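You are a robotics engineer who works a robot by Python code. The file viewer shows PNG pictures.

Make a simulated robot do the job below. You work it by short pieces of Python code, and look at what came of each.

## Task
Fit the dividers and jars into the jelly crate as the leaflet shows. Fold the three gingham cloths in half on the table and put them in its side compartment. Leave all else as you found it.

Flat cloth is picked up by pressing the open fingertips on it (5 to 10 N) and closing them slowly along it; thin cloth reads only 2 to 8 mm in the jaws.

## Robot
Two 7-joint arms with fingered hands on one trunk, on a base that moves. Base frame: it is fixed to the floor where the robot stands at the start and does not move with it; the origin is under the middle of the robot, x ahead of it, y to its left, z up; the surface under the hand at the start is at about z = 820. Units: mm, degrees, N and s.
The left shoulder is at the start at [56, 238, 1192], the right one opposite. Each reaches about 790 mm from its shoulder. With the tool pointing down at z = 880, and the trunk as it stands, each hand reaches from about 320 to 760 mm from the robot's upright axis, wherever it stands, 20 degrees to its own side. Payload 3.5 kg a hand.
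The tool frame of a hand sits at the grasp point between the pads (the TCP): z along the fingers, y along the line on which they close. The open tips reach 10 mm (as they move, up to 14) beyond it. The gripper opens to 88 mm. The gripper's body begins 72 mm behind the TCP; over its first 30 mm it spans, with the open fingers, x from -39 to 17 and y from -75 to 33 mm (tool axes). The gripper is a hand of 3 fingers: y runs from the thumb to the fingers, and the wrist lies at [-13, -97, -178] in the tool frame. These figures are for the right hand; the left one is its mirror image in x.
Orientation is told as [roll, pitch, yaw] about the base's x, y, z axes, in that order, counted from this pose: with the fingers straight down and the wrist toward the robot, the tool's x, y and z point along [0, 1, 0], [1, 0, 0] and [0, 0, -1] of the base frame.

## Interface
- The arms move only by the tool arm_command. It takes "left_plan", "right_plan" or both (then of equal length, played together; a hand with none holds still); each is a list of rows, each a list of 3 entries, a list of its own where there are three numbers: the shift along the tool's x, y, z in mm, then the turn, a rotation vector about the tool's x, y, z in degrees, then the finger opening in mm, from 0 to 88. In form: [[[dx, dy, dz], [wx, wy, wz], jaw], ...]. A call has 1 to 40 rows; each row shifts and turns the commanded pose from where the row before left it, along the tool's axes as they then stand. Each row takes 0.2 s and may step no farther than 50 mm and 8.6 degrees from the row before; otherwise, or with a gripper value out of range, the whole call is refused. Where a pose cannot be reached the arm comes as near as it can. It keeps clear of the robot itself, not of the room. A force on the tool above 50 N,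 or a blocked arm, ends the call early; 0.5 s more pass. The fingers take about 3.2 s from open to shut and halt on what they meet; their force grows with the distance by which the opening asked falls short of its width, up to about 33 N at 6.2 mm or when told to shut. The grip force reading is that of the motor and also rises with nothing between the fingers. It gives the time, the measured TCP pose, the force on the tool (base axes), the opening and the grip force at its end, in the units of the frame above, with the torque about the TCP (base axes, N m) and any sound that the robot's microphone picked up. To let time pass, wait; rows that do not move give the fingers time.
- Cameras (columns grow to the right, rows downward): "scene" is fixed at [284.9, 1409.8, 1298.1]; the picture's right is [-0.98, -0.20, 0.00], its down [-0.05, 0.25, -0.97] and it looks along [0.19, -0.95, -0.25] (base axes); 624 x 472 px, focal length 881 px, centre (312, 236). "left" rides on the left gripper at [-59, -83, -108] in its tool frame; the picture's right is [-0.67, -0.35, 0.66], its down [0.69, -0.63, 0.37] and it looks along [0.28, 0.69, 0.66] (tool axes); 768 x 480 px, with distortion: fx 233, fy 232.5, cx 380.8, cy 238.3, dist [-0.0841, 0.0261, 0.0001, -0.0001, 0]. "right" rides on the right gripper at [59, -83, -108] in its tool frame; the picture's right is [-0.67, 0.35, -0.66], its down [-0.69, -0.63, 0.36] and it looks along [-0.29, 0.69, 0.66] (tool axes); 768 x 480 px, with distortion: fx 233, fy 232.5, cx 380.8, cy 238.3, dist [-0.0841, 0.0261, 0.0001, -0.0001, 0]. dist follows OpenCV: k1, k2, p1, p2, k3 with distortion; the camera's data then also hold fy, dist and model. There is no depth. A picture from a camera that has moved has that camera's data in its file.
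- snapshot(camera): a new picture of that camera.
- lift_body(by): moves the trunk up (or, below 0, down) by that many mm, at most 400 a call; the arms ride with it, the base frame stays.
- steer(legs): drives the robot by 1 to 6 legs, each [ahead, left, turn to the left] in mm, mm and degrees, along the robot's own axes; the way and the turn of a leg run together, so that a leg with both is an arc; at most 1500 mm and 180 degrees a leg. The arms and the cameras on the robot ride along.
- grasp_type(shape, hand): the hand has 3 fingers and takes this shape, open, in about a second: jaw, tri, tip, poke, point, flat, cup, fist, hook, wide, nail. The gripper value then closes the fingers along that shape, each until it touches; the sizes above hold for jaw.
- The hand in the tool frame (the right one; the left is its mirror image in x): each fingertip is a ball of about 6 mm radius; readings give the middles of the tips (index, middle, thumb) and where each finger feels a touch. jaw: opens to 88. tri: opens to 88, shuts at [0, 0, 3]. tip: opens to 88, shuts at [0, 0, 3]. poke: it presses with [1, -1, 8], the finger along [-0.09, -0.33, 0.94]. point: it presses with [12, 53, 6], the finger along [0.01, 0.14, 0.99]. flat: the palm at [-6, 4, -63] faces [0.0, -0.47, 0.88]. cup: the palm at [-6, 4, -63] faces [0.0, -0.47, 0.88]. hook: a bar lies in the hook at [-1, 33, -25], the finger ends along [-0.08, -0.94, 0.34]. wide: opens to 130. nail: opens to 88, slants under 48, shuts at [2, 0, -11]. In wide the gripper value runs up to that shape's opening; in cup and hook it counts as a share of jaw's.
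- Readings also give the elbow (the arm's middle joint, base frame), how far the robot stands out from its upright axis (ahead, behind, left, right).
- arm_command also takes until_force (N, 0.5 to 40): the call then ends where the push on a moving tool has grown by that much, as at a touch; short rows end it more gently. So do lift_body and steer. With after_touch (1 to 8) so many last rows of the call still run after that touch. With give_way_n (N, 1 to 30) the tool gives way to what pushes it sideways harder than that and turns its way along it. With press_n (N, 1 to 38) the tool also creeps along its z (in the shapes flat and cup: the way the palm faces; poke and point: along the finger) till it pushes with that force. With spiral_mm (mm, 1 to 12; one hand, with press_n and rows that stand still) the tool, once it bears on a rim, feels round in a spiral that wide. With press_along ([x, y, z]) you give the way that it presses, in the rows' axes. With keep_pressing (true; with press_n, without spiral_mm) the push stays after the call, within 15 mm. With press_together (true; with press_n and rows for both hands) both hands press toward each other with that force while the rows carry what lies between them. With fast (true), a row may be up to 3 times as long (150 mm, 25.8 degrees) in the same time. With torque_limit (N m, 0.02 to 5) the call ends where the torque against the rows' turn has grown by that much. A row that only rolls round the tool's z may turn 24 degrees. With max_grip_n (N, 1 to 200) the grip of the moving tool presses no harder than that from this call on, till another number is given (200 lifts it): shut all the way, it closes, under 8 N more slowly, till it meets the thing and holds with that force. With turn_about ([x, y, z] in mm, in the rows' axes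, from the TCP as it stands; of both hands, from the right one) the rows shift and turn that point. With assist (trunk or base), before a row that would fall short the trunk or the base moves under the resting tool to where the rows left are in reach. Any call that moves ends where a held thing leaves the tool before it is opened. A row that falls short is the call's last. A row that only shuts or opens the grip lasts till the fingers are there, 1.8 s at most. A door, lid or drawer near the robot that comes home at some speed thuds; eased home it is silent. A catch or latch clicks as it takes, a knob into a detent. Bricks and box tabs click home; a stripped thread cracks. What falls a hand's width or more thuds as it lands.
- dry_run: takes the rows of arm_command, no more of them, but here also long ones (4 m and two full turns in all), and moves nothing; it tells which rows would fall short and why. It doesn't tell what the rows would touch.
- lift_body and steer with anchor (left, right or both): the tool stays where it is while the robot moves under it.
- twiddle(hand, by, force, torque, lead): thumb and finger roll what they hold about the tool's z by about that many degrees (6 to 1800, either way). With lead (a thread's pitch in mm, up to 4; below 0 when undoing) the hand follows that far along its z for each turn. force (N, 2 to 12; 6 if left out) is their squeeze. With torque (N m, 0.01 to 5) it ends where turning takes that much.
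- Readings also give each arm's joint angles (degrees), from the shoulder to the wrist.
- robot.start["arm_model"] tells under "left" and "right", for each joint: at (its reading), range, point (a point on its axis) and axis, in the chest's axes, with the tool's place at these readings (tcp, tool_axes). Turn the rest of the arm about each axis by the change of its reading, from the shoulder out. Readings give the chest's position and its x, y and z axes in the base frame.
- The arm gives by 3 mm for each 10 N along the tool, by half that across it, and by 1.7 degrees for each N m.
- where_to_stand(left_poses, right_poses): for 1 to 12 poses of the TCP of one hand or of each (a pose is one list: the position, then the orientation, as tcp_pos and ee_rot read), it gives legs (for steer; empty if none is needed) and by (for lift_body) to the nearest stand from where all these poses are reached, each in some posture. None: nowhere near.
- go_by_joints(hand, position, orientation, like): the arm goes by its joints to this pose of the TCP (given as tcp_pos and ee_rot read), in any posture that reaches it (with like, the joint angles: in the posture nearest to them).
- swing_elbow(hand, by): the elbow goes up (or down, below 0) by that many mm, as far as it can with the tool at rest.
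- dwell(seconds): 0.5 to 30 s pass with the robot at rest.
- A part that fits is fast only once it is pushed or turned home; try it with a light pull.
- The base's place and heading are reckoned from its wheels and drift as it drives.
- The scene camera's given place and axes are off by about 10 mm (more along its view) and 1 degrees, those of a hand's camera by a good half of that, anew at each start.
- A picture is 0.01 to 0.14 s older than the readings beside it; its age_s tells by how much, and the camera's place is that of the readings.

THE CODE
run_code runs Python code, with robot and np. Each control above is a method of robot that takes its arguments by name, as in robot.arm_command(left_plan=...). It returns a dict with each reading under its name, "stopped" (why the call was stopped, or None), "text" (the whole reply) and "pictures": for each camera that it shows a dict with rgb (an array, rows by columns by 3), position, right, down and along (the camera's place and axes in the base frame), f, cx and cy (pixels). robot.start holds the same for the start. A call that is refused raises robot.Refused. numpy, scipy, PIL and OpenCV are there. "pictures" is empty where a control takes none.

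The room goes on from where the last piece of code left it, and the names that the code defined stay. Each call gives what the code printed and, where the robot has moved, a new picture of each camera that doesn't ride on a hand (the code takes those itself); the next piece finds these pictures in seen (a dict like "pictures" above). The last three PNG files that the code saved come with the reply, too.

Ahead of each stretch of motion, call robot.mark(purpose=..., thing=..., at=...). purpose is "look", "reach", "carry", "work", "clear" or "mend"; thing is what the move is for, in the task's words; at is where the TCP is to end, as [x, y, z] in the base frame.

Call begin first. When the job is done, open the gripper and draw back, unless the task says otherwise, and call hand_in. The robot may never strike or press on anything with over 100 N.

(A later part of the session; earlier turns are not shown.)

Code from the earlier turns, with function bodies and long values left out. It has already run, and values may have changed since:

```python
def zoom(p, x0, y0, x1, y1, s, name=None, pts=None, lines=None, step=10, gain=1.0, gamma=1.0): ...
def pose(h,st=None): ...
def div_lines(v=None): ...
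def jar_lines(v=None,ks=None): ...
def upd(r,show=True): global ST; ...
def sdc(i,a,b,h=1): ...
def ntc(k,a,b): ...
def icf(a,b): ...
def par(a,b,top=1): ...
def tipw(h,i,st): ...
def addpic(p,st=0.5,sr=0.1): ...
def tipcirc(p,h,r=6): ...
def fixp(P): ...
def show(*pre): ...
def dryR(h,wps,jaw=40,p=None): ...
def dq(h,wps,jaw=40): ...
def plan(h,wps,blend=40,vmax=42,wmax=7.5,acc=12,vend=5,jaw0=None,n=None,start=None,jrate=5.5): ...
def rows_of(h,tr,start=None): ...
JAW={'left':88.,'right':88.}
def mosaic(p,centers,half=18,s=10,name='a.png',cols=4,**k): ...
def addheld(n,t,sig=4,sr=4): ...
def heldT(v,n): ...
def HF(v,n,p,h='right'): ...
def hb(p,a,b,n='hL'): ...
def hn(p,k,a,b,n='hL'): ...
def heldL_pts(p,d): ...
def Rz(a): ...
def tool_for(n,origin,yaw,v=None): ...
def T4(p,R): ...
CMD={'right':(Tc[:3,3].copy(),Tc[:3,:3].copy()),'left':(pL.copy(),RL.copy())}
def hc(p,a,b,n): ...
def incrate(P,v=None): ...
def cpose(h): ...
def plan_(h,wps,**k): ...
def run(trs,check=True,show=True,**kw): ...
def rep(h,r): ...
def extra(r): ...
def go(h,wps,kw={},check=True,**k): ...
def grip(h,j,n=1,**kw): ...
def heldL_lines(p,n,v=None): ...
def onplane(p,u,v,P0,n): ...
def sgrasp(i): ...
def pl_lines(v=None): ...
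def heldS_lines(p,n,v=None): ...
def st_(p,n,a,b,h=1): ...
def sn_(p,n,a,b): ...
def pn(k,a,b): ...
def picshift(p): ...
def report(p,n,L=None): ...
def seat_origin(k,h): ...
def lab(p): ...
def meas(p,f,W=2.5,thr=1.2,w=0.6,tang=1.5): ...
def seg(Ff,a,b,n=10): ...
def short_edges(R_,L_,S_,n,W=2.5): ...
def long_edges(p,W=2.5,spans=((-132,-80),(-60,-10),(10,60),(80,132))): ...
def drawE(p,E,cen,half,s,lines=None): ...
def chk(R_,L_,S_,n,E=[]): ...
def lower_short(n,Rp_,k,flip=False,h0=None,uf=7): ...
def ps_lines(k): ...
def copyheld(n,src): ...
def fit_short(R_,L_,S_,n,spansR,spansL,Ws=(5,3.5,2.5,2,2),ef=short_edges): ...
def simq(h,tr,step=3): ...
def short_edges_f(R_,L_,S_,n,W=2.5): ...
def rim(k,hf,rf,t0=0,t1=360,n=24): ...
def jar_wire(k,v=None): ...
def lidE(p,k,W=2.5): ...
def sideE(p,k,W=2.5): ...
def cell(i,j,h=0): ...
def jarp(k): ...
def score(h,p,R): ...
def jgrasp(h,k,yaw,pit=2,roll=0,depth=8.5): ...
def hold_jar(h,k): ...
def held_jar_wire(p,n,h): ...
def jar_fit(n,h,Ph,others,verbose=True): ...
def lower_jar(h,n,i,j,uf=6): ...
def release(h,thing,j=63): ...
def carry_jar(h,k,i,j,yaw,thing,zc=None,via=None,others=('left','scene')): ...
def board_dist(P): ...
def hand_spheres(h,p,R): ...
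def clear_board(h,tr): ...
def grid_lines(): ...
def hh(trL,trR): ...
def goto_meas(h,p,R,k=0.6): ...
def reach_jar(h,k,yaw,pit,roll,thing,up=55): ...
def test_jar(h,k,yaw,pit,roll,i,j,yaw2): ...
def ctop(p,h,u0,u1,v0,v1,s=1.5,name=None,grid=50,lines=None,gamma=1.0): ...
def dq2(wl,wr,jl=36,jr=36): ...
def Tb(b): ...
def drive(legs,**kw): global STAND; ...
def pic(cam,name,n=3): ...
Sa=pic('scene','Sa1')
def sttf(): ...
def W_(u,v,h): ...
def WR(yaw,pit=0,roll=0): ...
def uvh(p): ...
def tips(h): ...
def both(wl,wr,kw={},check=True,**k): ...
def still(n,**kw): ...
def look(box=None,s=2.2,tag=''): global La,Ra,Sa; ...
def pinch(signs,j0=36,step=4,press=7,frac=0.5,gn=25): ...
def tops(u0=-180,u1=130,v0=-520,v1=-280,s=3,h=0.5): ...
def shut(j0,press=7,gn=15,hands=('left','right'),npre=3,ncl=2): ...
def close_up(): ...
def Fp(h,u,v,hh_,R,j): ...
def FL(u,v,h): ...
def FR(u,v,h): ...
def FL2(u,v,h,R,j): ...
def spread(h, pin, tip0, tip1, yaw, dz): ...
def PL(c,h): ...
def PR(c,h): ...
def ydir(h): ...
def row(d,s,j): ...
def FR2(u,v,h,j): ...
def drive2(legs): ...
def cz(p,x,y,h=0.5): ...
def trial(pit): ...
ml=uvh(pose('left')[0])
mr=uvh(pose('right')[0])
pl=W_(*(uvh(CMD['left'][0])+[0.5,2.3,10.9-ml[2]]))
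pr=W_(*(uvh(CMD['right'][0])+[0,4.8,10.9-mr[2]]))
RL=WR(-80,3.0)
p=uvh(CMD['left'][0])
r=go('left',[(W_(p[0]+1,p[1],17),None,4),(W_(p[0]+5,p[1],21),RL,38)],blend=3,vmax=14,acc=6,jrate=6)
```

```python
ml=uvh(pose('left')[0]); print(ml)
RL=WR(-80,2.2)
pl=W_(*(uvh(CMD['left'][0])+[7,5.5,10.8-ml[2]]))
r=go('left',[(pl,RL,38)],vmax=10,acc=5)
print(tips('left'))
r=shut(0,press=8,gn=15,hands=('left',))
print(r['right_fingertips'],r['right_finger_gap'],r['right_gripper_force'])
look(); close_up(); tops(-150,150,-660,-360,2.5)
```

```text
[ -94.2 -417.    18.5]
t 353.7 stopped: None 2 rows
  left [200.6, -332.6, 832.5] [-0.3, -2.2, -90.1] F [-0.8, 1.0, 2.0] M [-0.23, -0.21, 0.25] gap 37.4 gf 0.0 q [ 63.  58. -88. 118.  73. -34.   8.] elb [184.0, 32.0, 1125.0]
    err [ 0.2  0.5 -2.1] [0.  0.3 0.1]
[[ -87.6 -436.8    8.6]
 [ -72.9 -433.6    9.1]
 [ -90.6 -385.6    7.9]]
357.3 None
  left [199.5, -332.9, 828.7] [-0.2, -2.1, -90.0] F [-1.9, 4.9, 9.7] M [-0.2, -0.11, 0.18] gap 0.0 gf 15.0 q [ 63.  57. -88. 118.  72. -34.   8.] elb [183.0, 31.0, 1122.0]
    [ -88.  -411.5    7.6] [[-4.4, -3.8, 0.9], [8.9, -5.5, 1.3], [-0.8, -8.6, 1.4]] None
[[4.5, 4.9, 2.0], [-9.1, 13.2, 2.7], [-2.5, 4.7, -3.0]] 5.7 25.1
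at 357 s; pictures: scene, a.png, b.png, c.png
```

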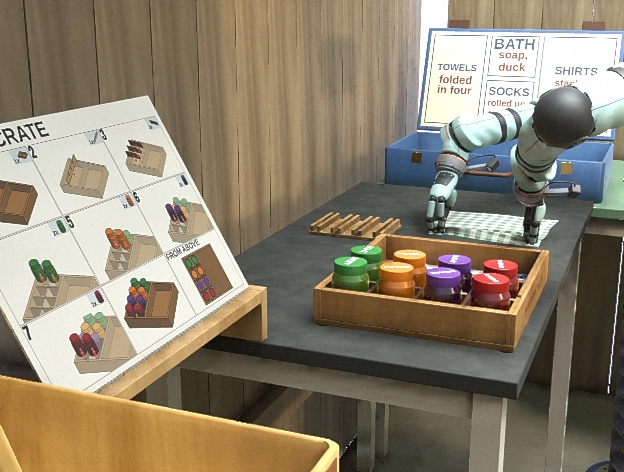

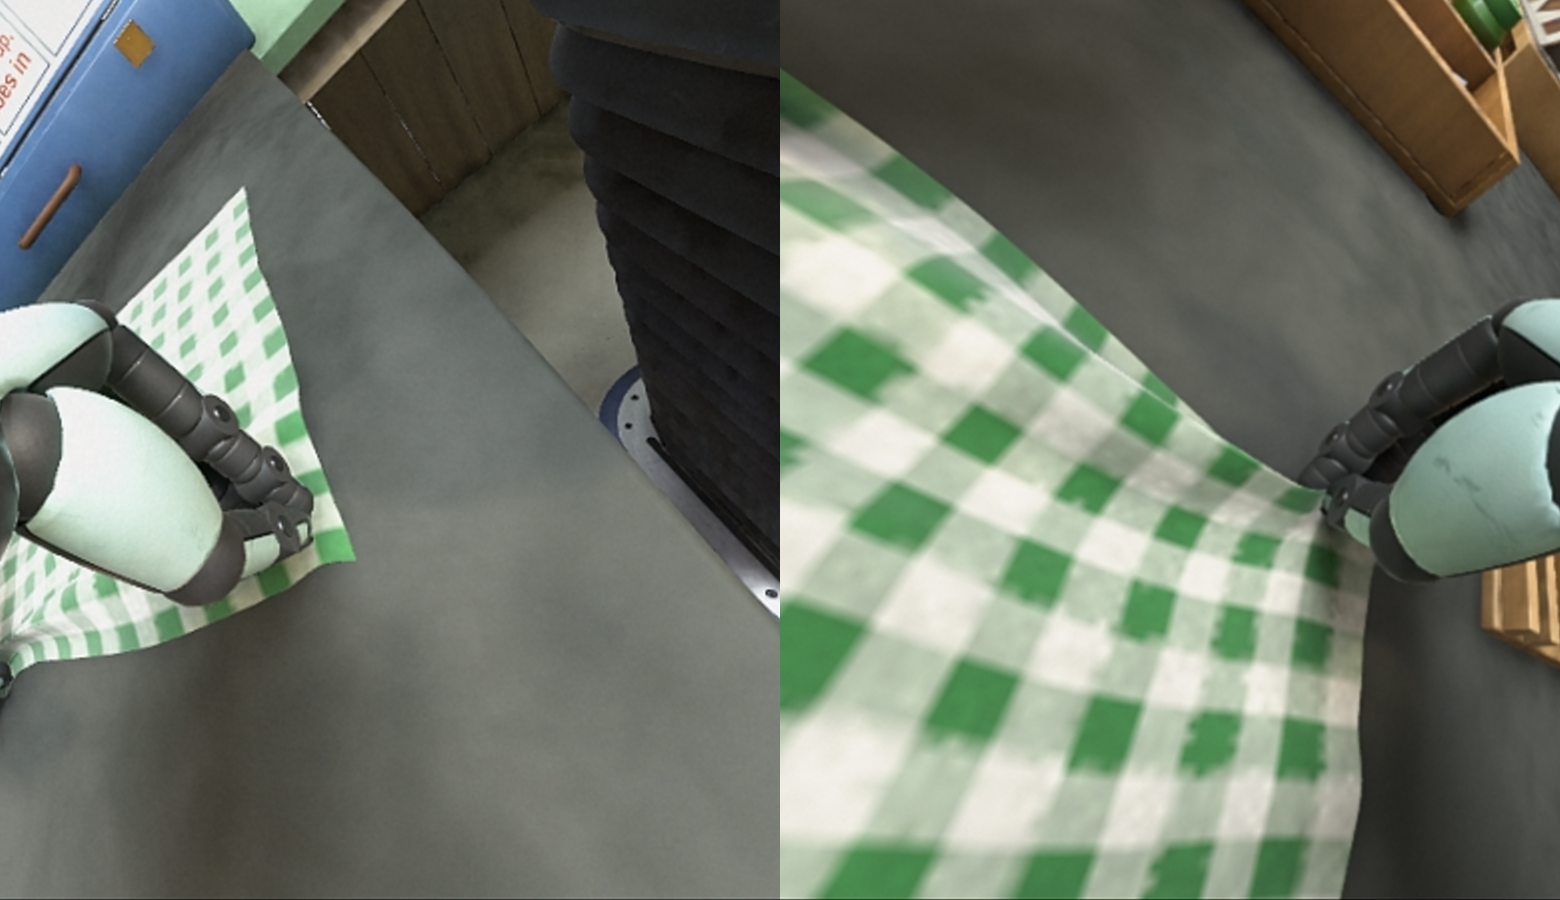

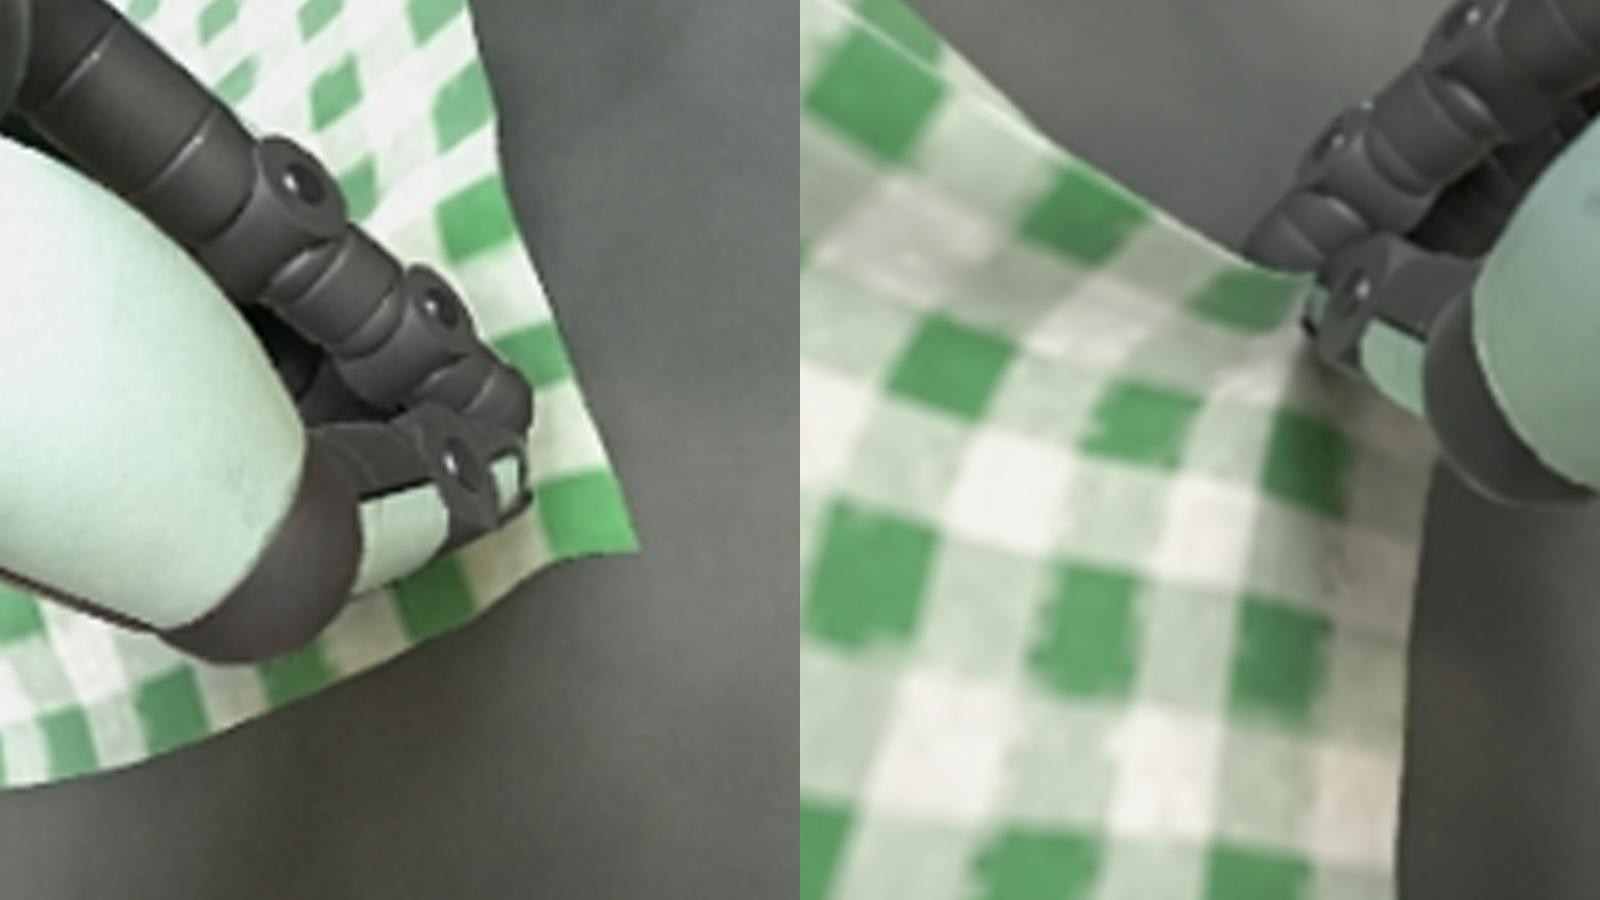

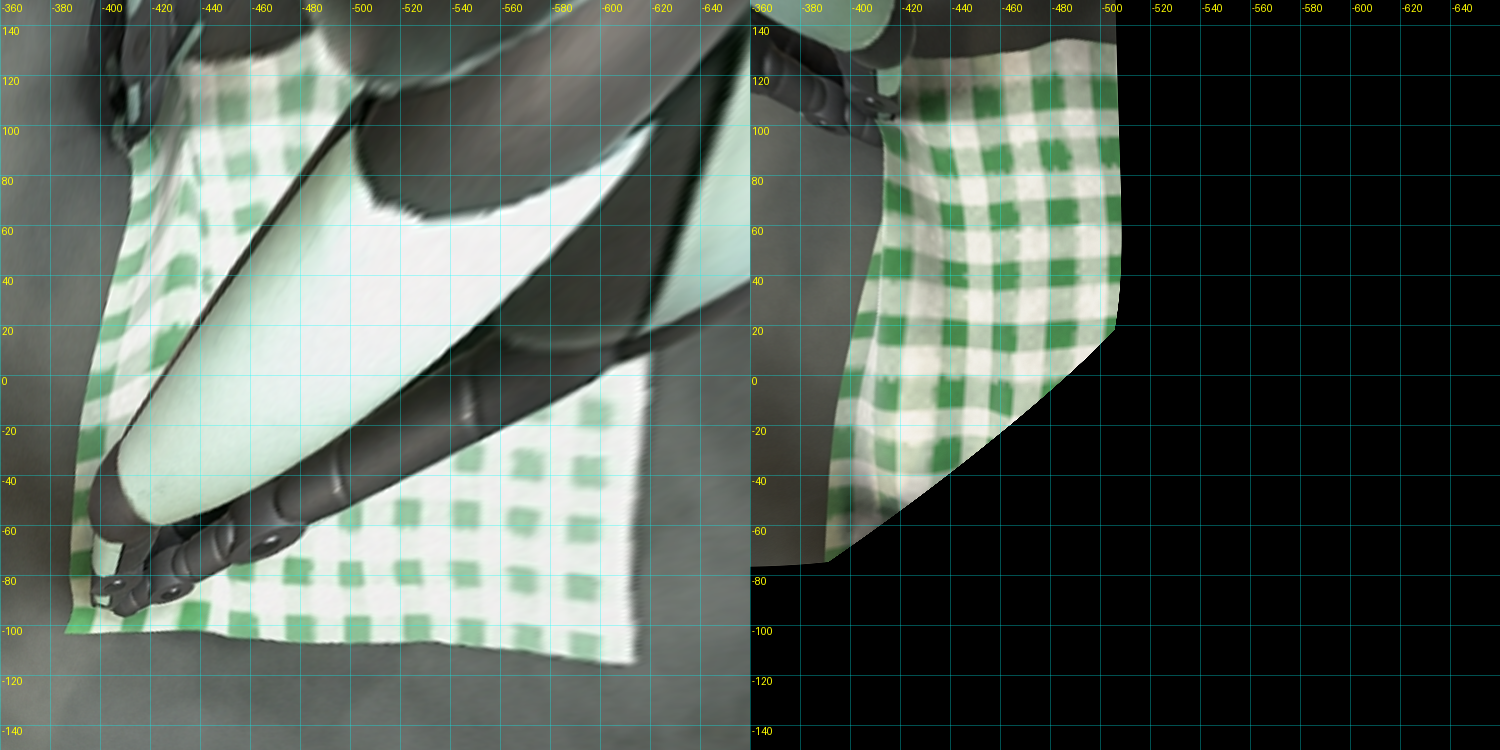

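```python
p=uvh(CMD['left'][0]); print(p)
r=go('left',[(W_(p[0]+1,p[1]-2,22),RL,0)],vmax=8,acc=4)
print(r['left_fingertips'],tips('left'))
look(); close_up()
```

```text
[ -88.  -411.5    7.6]
t 358.2 stopped: stopped in row 2 (left hand): the held thing left the tool; the commanded pose is now the measured one 2 rows
  left [201.1, -334.8, 841.8] [0.2, -2.0, -90.6] F [-0.4, 1.1, 1.0] M [-0.32, -0.04, 0.01] gap 0.0 gf 9.3 q [ 64.  58. -87. 119.  73. -35.   8.] elb [186.0, 31.0, 1130.0]
    err [ 1.1  0.1 -1.4] [ 0.2 -0.2 -0.4]
  > stopped in row 2 (left hand): the held thing left the tool; the commanded pose is now the measured one
[[-6.8, -2.8, 2.5], [7.9, -2.7, 1.1], [-0.3, -5.2, -0.3]] [[ -93.2 -411.6   18. ]
 [ -78.7 -409.2   19.5]
 [ -87.3 -408.    20.8]]
at 358 s; pictures: scene, a.png, b.png
```

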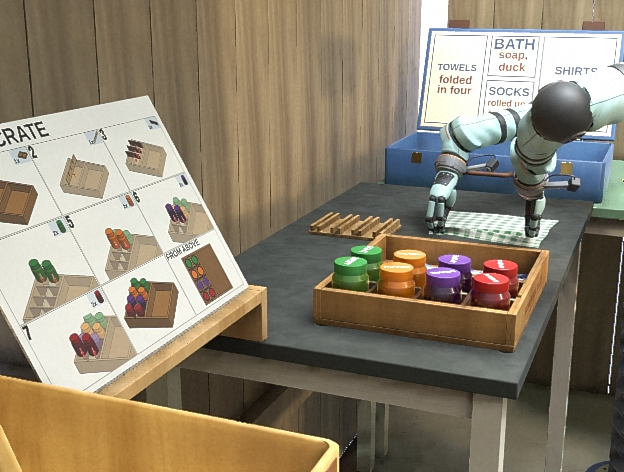

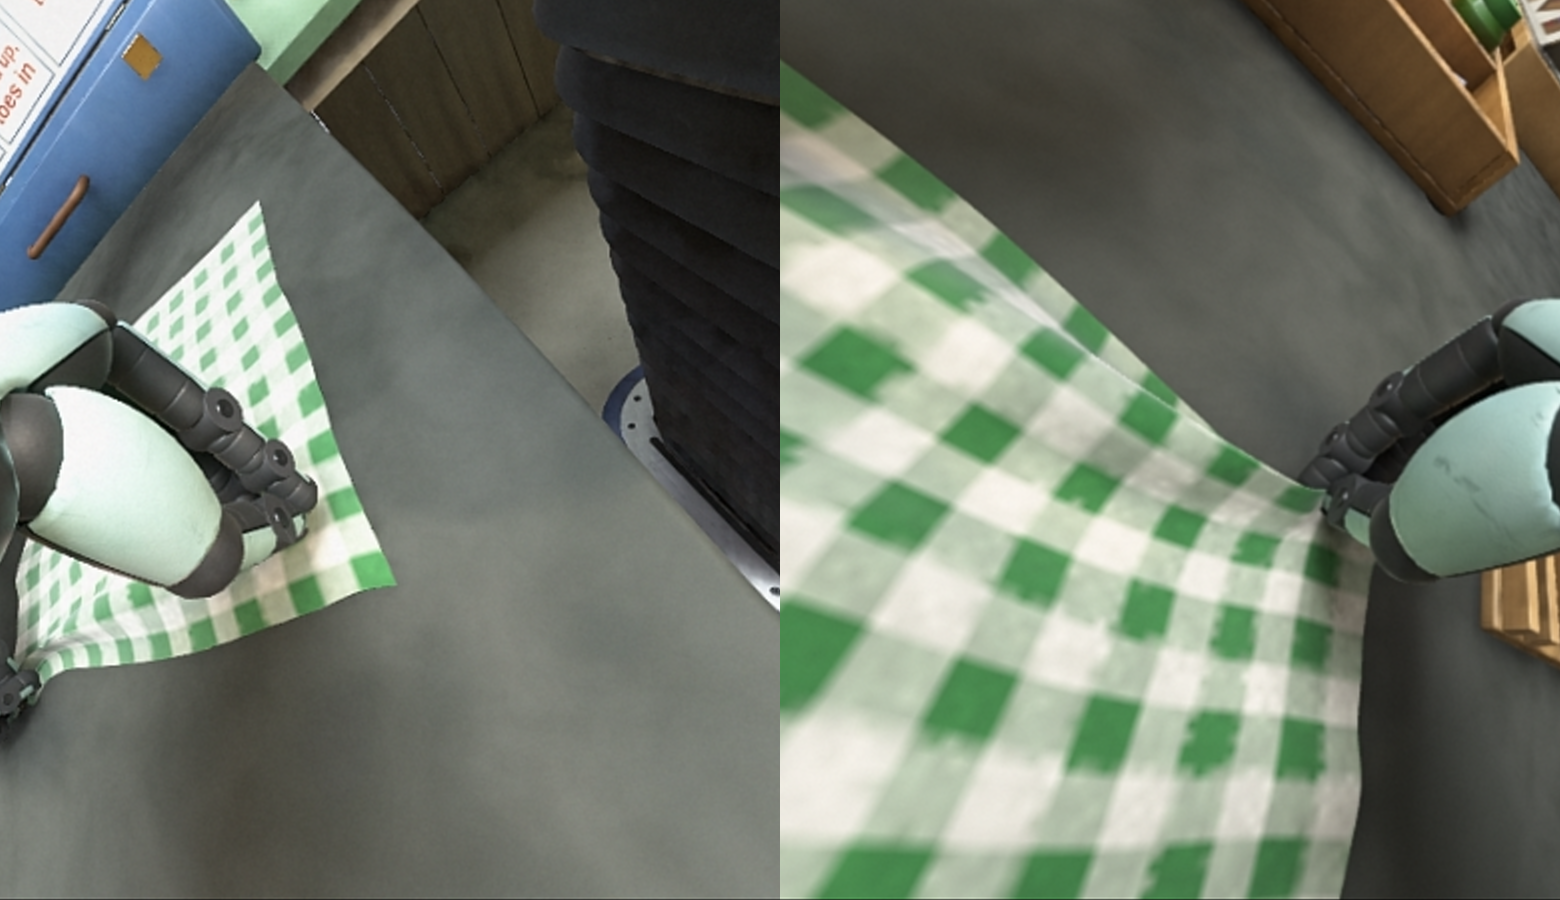

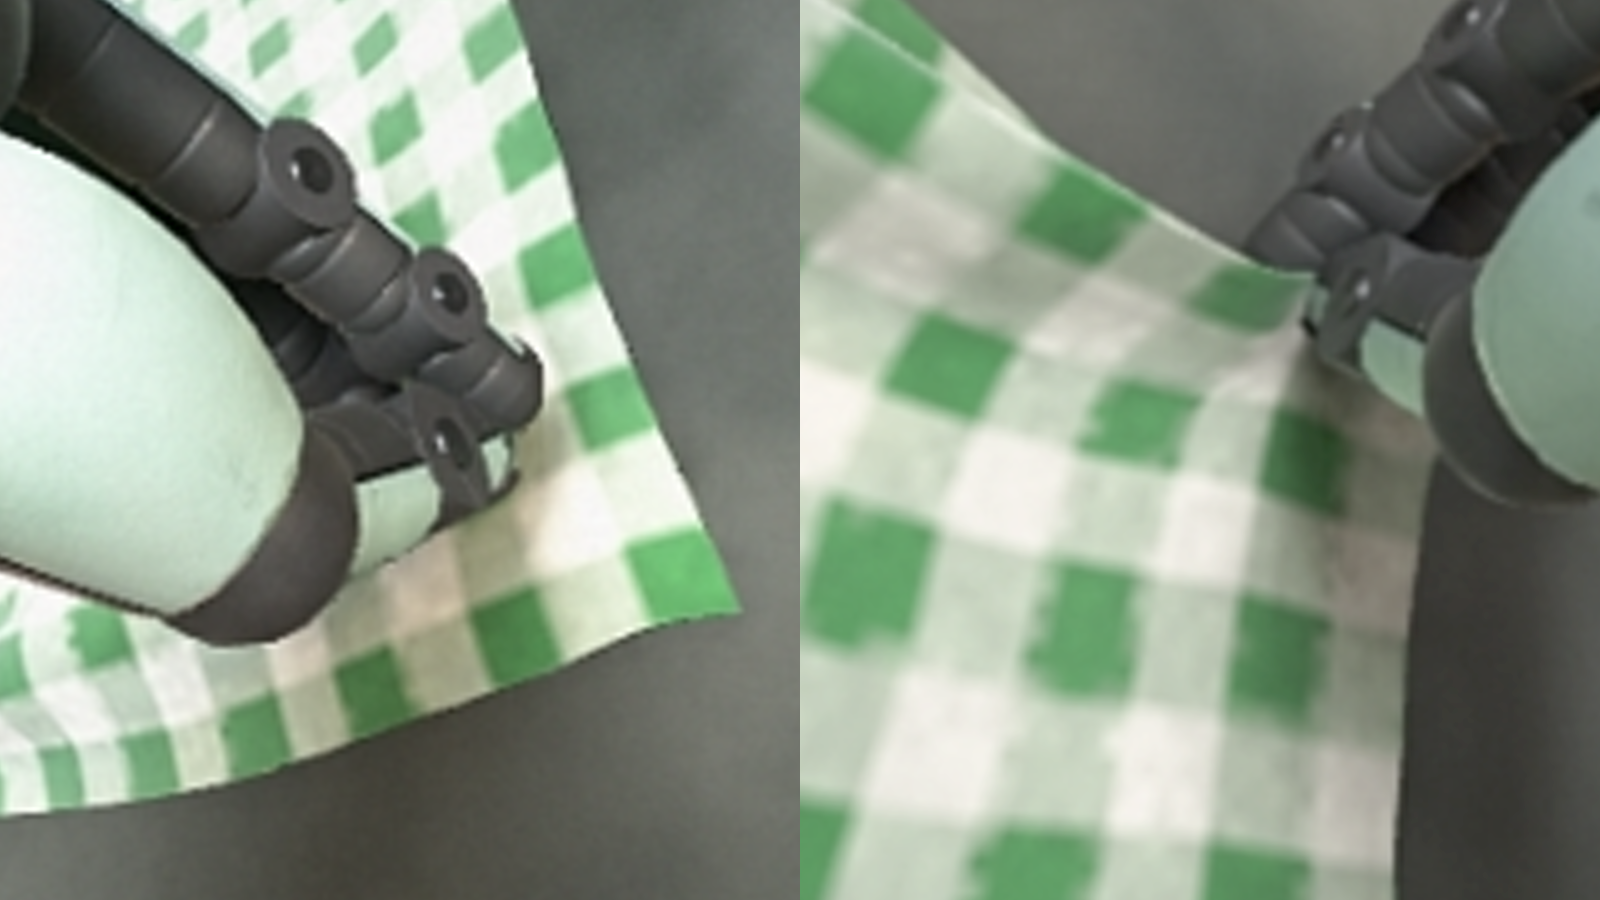

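```python
RL=WR(-80,1.3)
r=go('left',[(W_(-84,-421,19),RL,54)],vmax=10,acc=5,jrate=6)
print(tips('left'))
look(); close_up(); tops(-130,20,-500,-360,5)
```

```text
t 360.7 stopped: None 10 rows
  left [201.9, -342.4, 839.9] [0.0, -1.6, -90.1] F [-1.9, 2.1, 1.3] M [-0.3, -0.05, 0.31] gap 54.2 gf 0.0 q [ 65.  56. -87. 118.  73. -36.  10.] elb [189.0, 24.0, 1127.0]
    err [ 0.2  0.4 -0.3] [-0.3  0.   0.1]
[[ -82.8 -453.5   15.6]
 [ -68.7 -450.6   15.9]
 [ -90.2 -388.    15. ]]
at 361 s; pictures: scene, a.png, b.png, c.png
```

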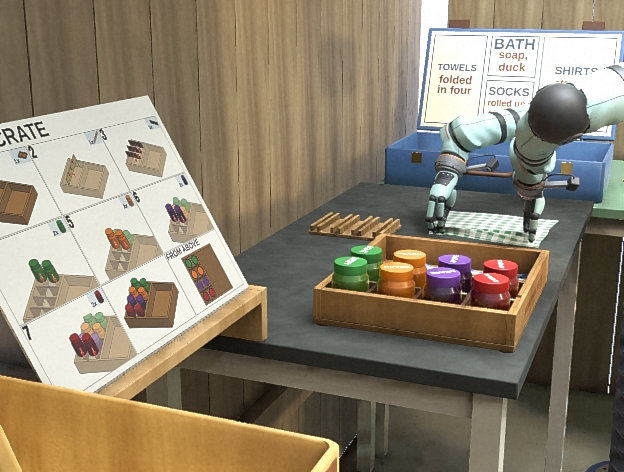

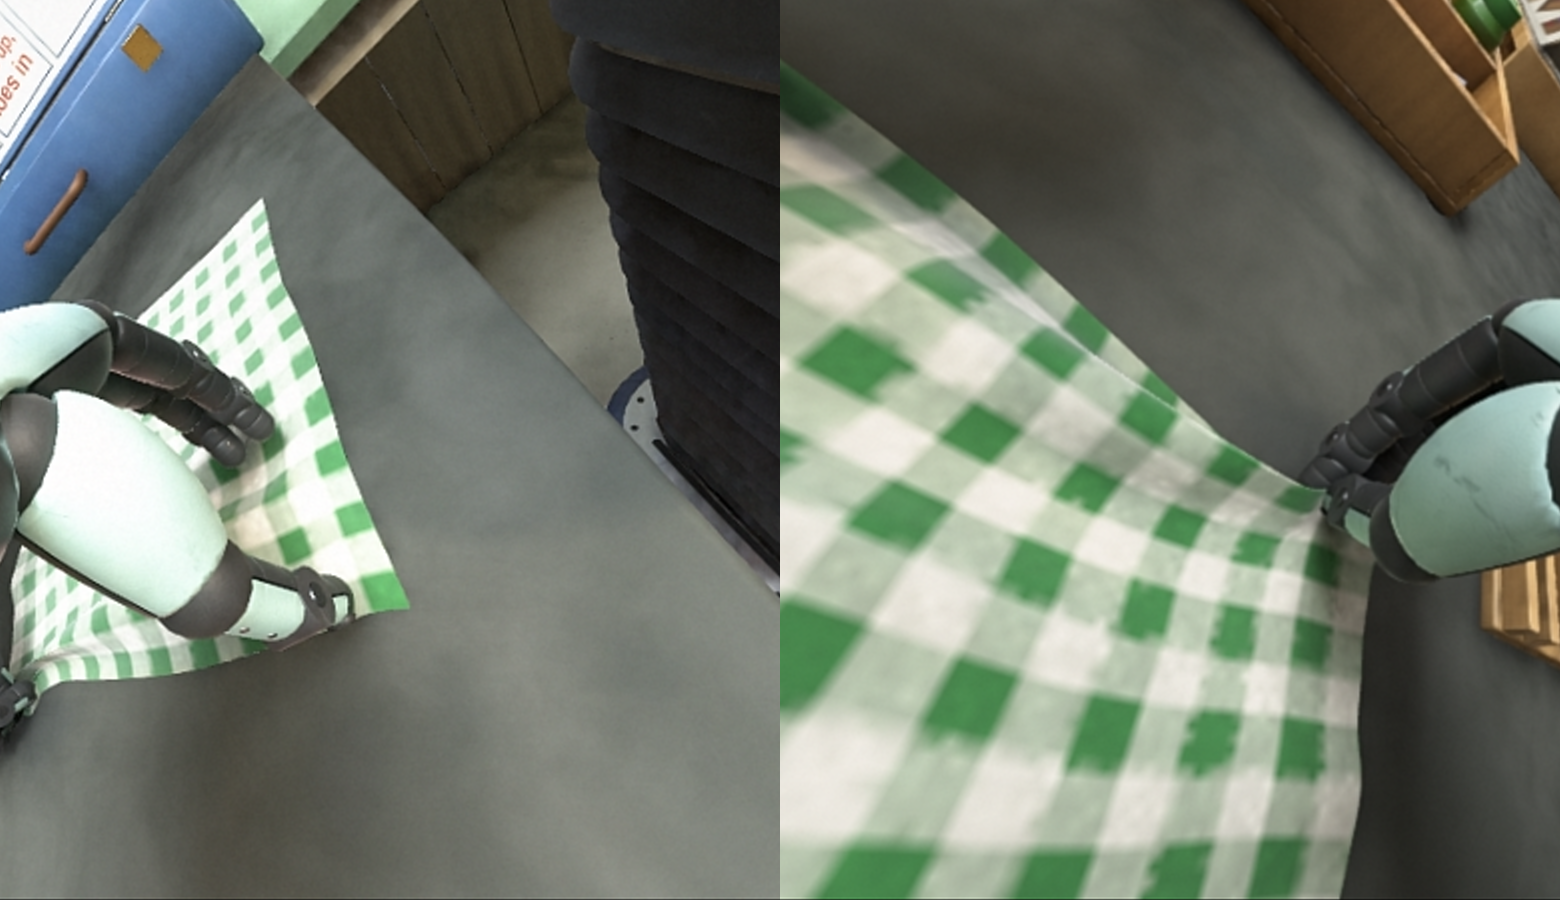

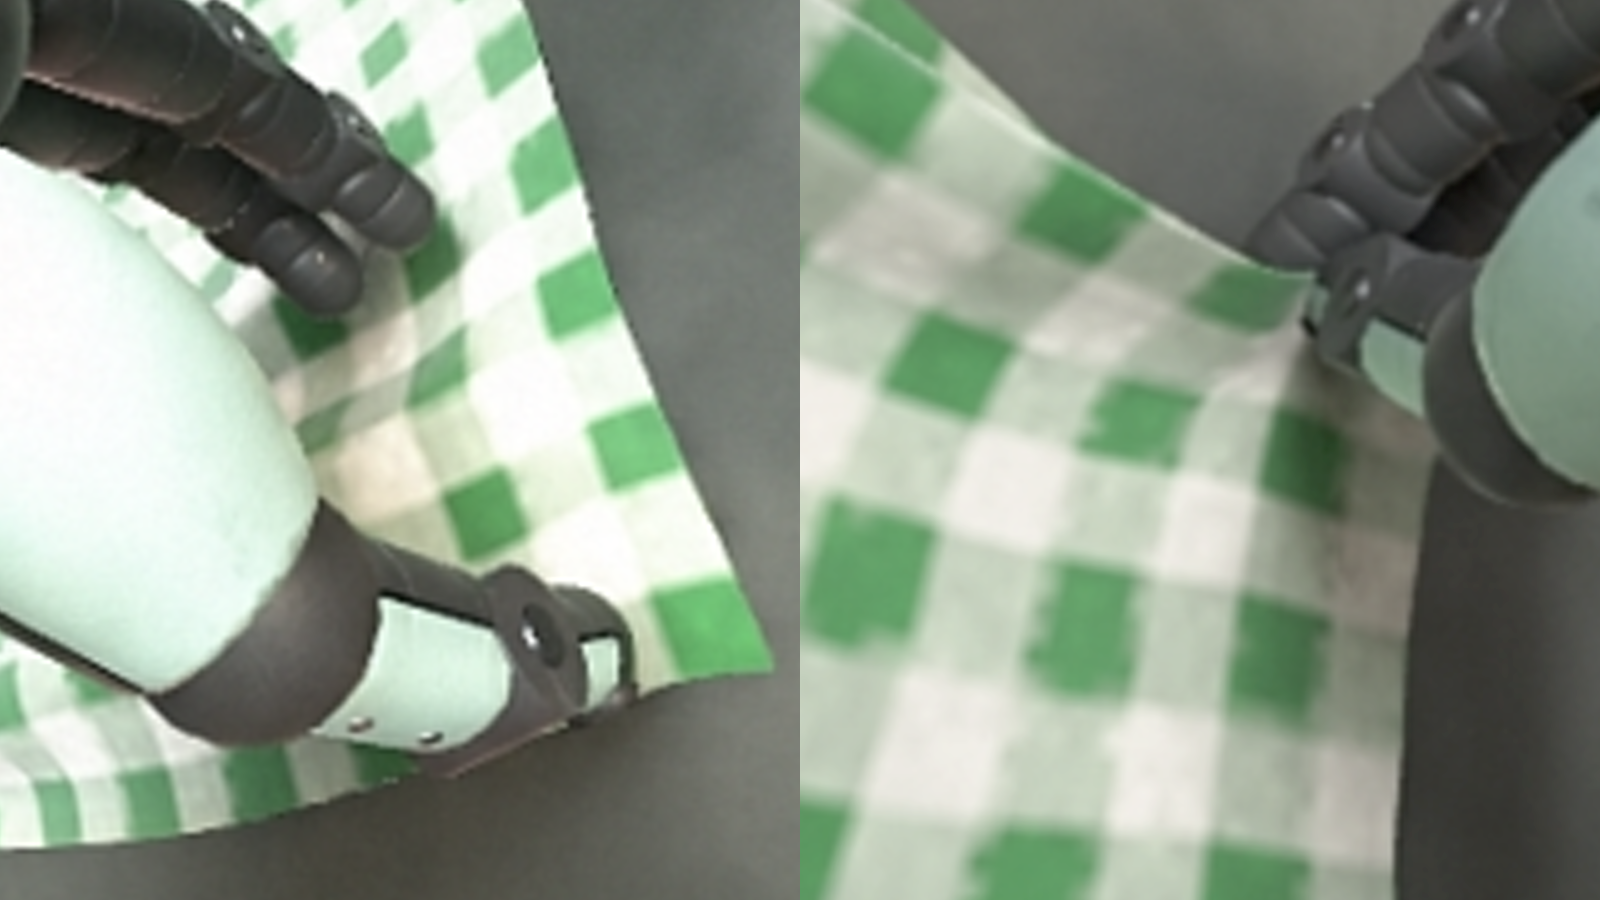

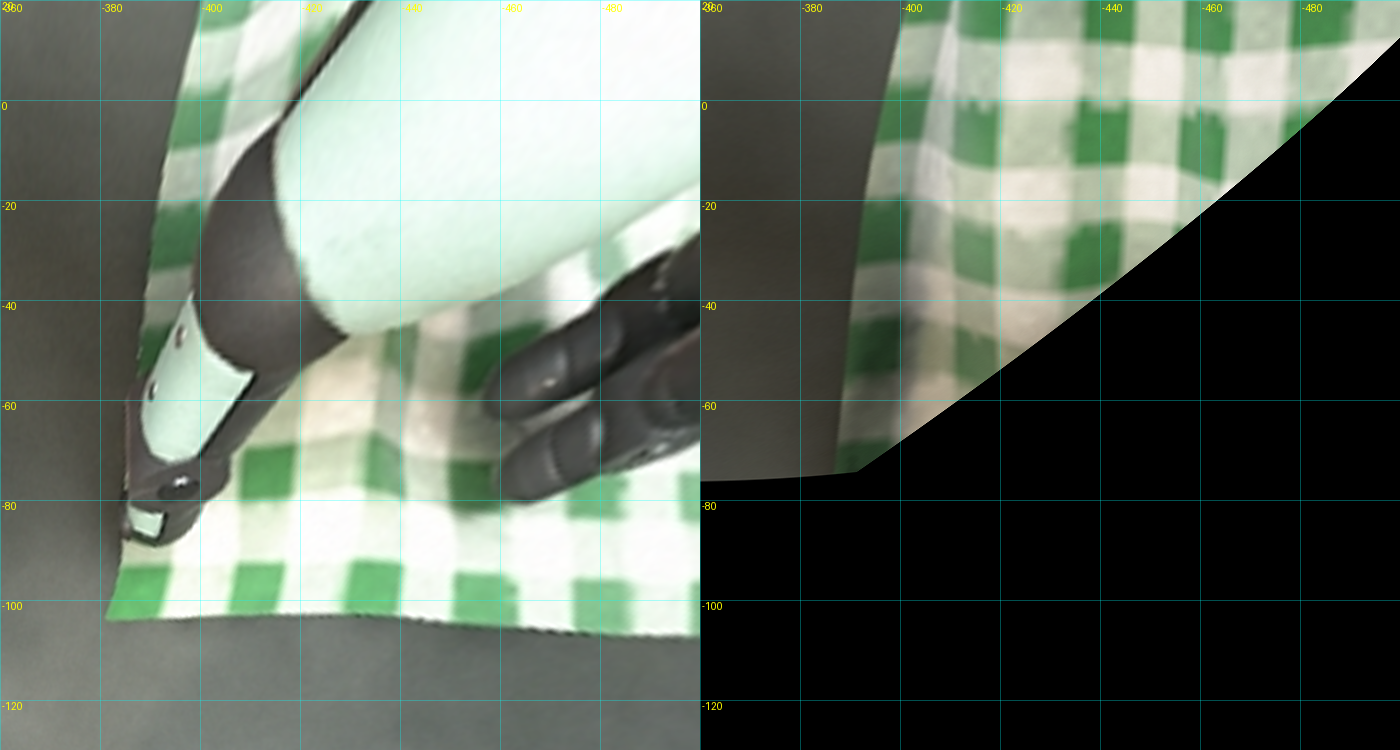

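```python
ml=uvh(pose('left')[0]); print(ml)
pl=W_(*(uvh(CMD['left'][0])+[0,-1.5,10.6-ml[2]]))
r=go('left',[(pl,RL,54)],vmax=8,acc=5)
print(tips('left'))
z3=[0,0,0]
rows=[[z3,z3,54]]*4+[[z3,z3,j] for j in (50,46,42,38,34,30,26,22,18,14)]+[[z3,z3,0]]*2
r=upd(robot.arm_command(left_plan=rows,press_n=7,max_grip_n=20),False); JAW['left']=0; CMD['left']=pose('left')
print(r['time'],r['stopped']); rep('left',r); print(uvh(pose('left')[0]),r['left_fingertips'])
look(); close_up(); tops(-150,150,-660,-360,2.5)
```

```text
[ -84.  -420.4   18.8]
t 361.6 stopped: None 2 rows
  left [201.5, -344.1, 832.4] [0.0, -1.6, -90.1] F [-0.9, 0.6, 0.4] M [-0.17, -0.21, 0.31] gap 54.4 gf 0.0 q [ 64.  55. -87. 117.  72. -36.  10.] elb [189.0, 21.0, 1121.0]
    err [0.2 0.1 0.3] [-0.3  0.   0.1]
[[ -82.9 -455.2    8.1]
 [ -68.6 -453.3    8.8]
 [ -88.9 -389.6    7.5]]
368.3 None
  left [201.7, -344.3, 828.7] [-0.1, -1.6, -90.1] F [-0.3, 2.5, 8.3] M [-0.07, -0.18, 0.04] gap 9.2 gf 19.9 q [ 63.  55. -87. 116.  72. -36.  10.] elb [189.0, 20.0, 1118.0]
[ -83.8 -422.3    7.6] [[-5.1, 9.1, 1.9], [9.2, 6.9, 0.9], [-1.2, -2.2, -1.0]]
at 368 s; pictures: scene, a.png, b.png, c.png
```

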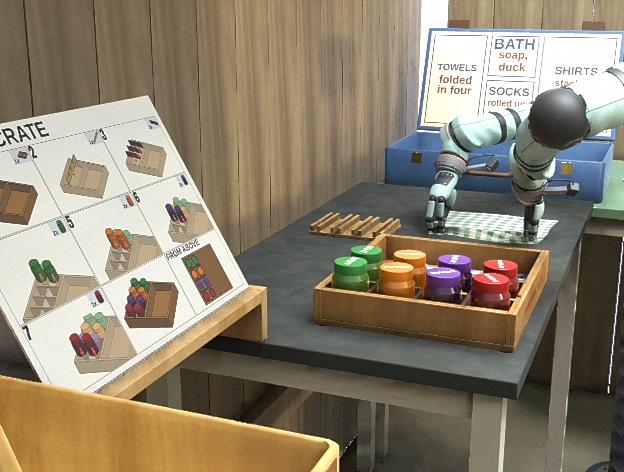

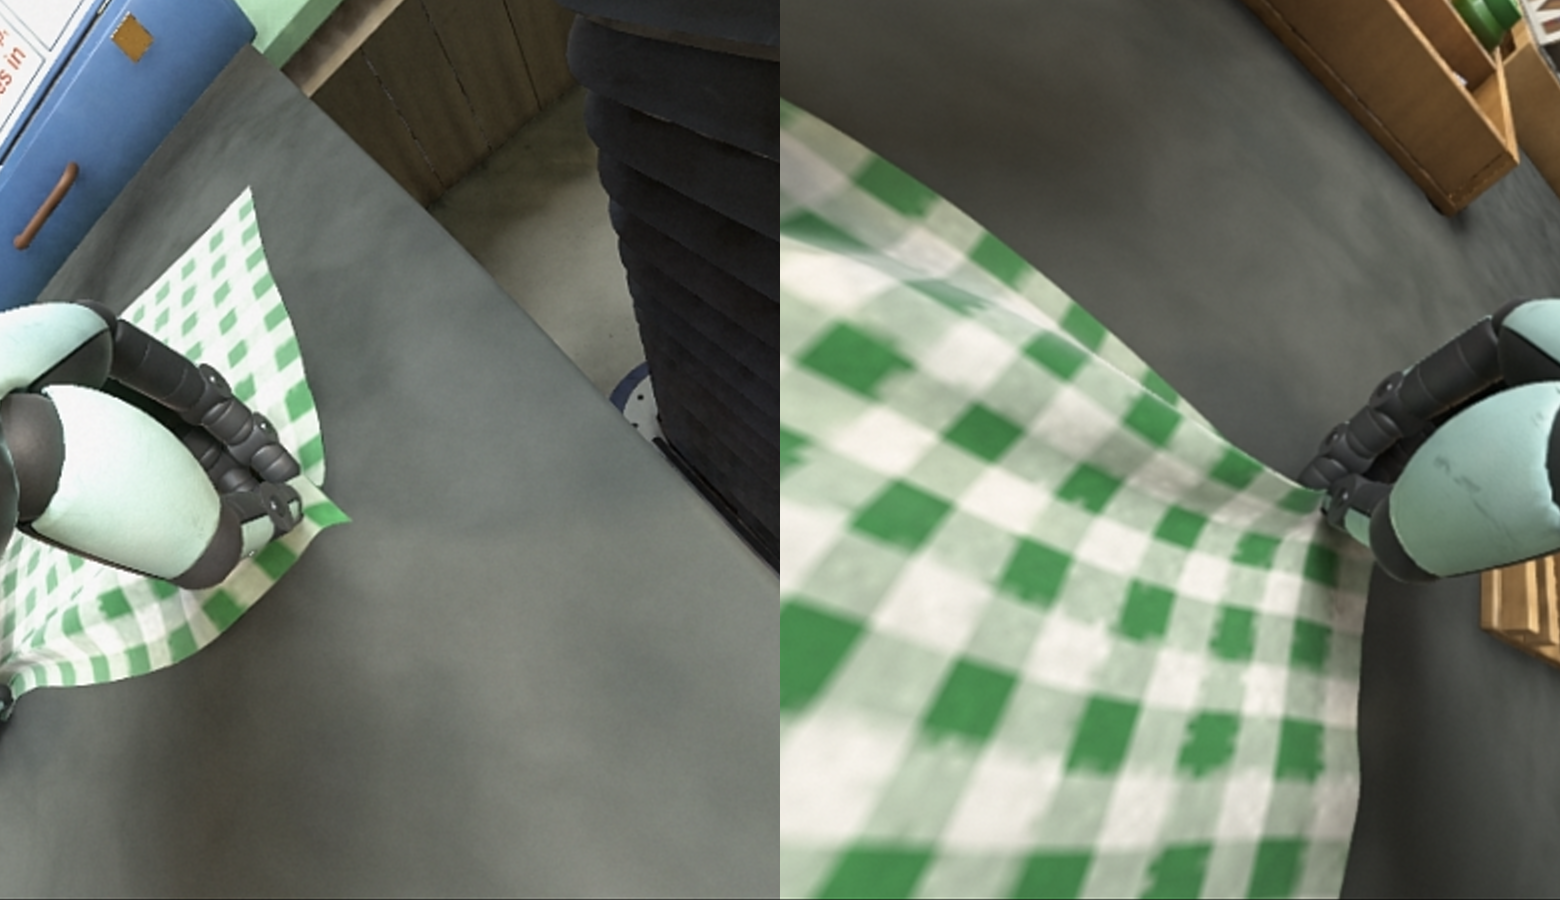

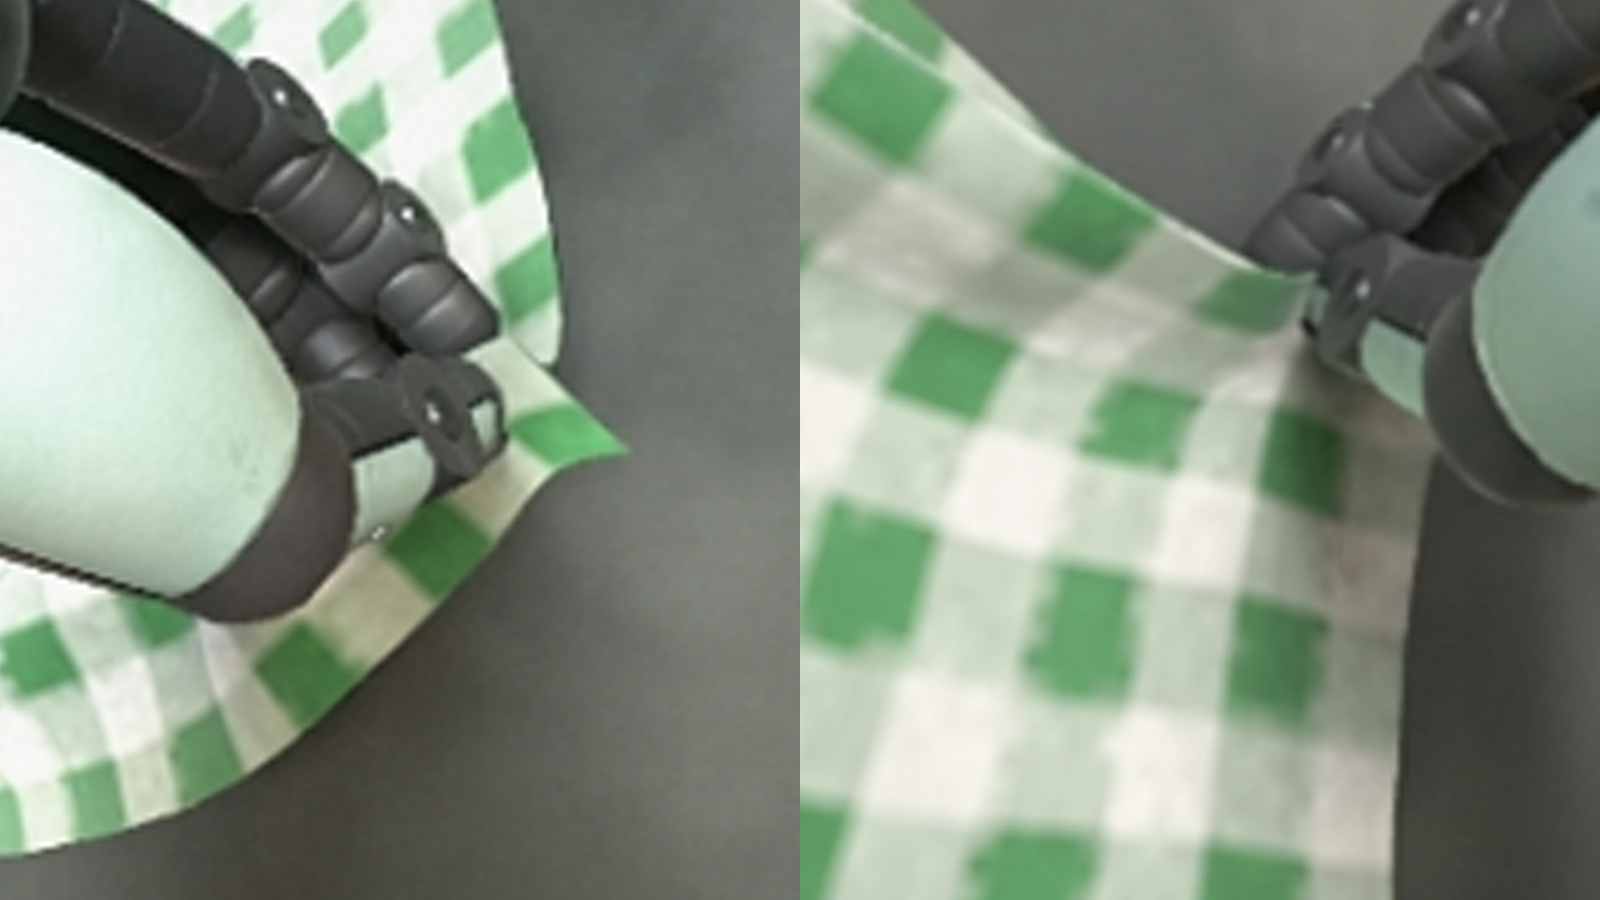

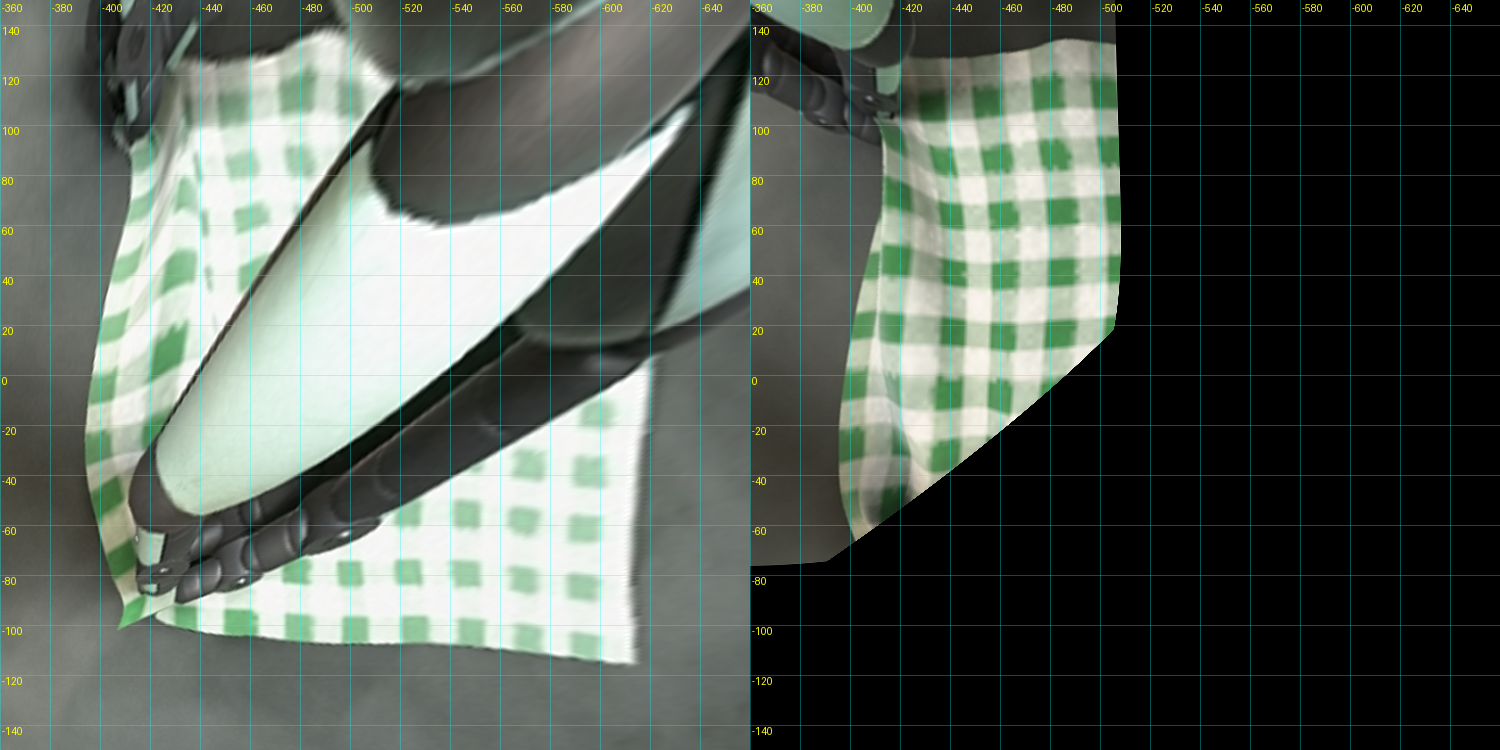

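```python
zoom(Sa,425,195,575,255,10,'c.png',step=10)
robot.mark(purpose='work',thing='green gingham cloth',at=[float(x) for x in W_(93,-580,24)])
wl=[(W_(-86,-428,36),WR(-80,0),0),(W_(-90,-465,66),None,0),(W_(-93,-505,68),WR(-80,-14),0)]
wr=[(W_(97,-428,40),WR(76,0),0),(W_(96,-468,72),None,0),(W_(94,-513,75),WR(76,12),0)]
r=both(wl,wr,blend=15,vmax=16,acc=4)
print(r['left_fingertips'],r['right_fingertips'])
look(); tops(-150,150,-660,-360,2.5)
```

```text
t 370.9 stopped: None 10 rows
  left [177.3, -424.6, 886.6] [0.3, 14.4, -90.1] F [-0.7, 0.2, 0.9] M [-0.06, -0.15, 0.11] gap 2.9 gf 20.3 q [ 83.  36. -89. 113.  85. -62.  37.] elb [237.0, -104.0, 1167.0]
    err [-0.6 -0.7 -2.6] [ 0.4 -0.3  0.1]
  right [360.2, -465.3, 895.8] [0.0, -11.8, 65.9] F [2.5, 1.0, 1.0] M [-0.25, 0.38, 0.26] gap 5.5 gf 25.2 q [ 57.  34. -51.  80. 104. -59. -23.] elb [71.0, -741.0, 1058.0]
    err [-0.3 -0.3 -0.4] [-0.2  0.1  0.1]
  uvh [ -93.6 -505.7   65.5] [  93.7 -513.3   74.7]
[[-4.5, 4.6, 2.0], [9.1, 7.3, 3.2], [2.7, 0.0, 0.6]] [[4.5, 4.9, 2.0], [-9.1, 13.2, 2.7], [-3.1, 4.0, -2.4]]
at 371 s; pictures: scene, a.png, b.png, c.png
```

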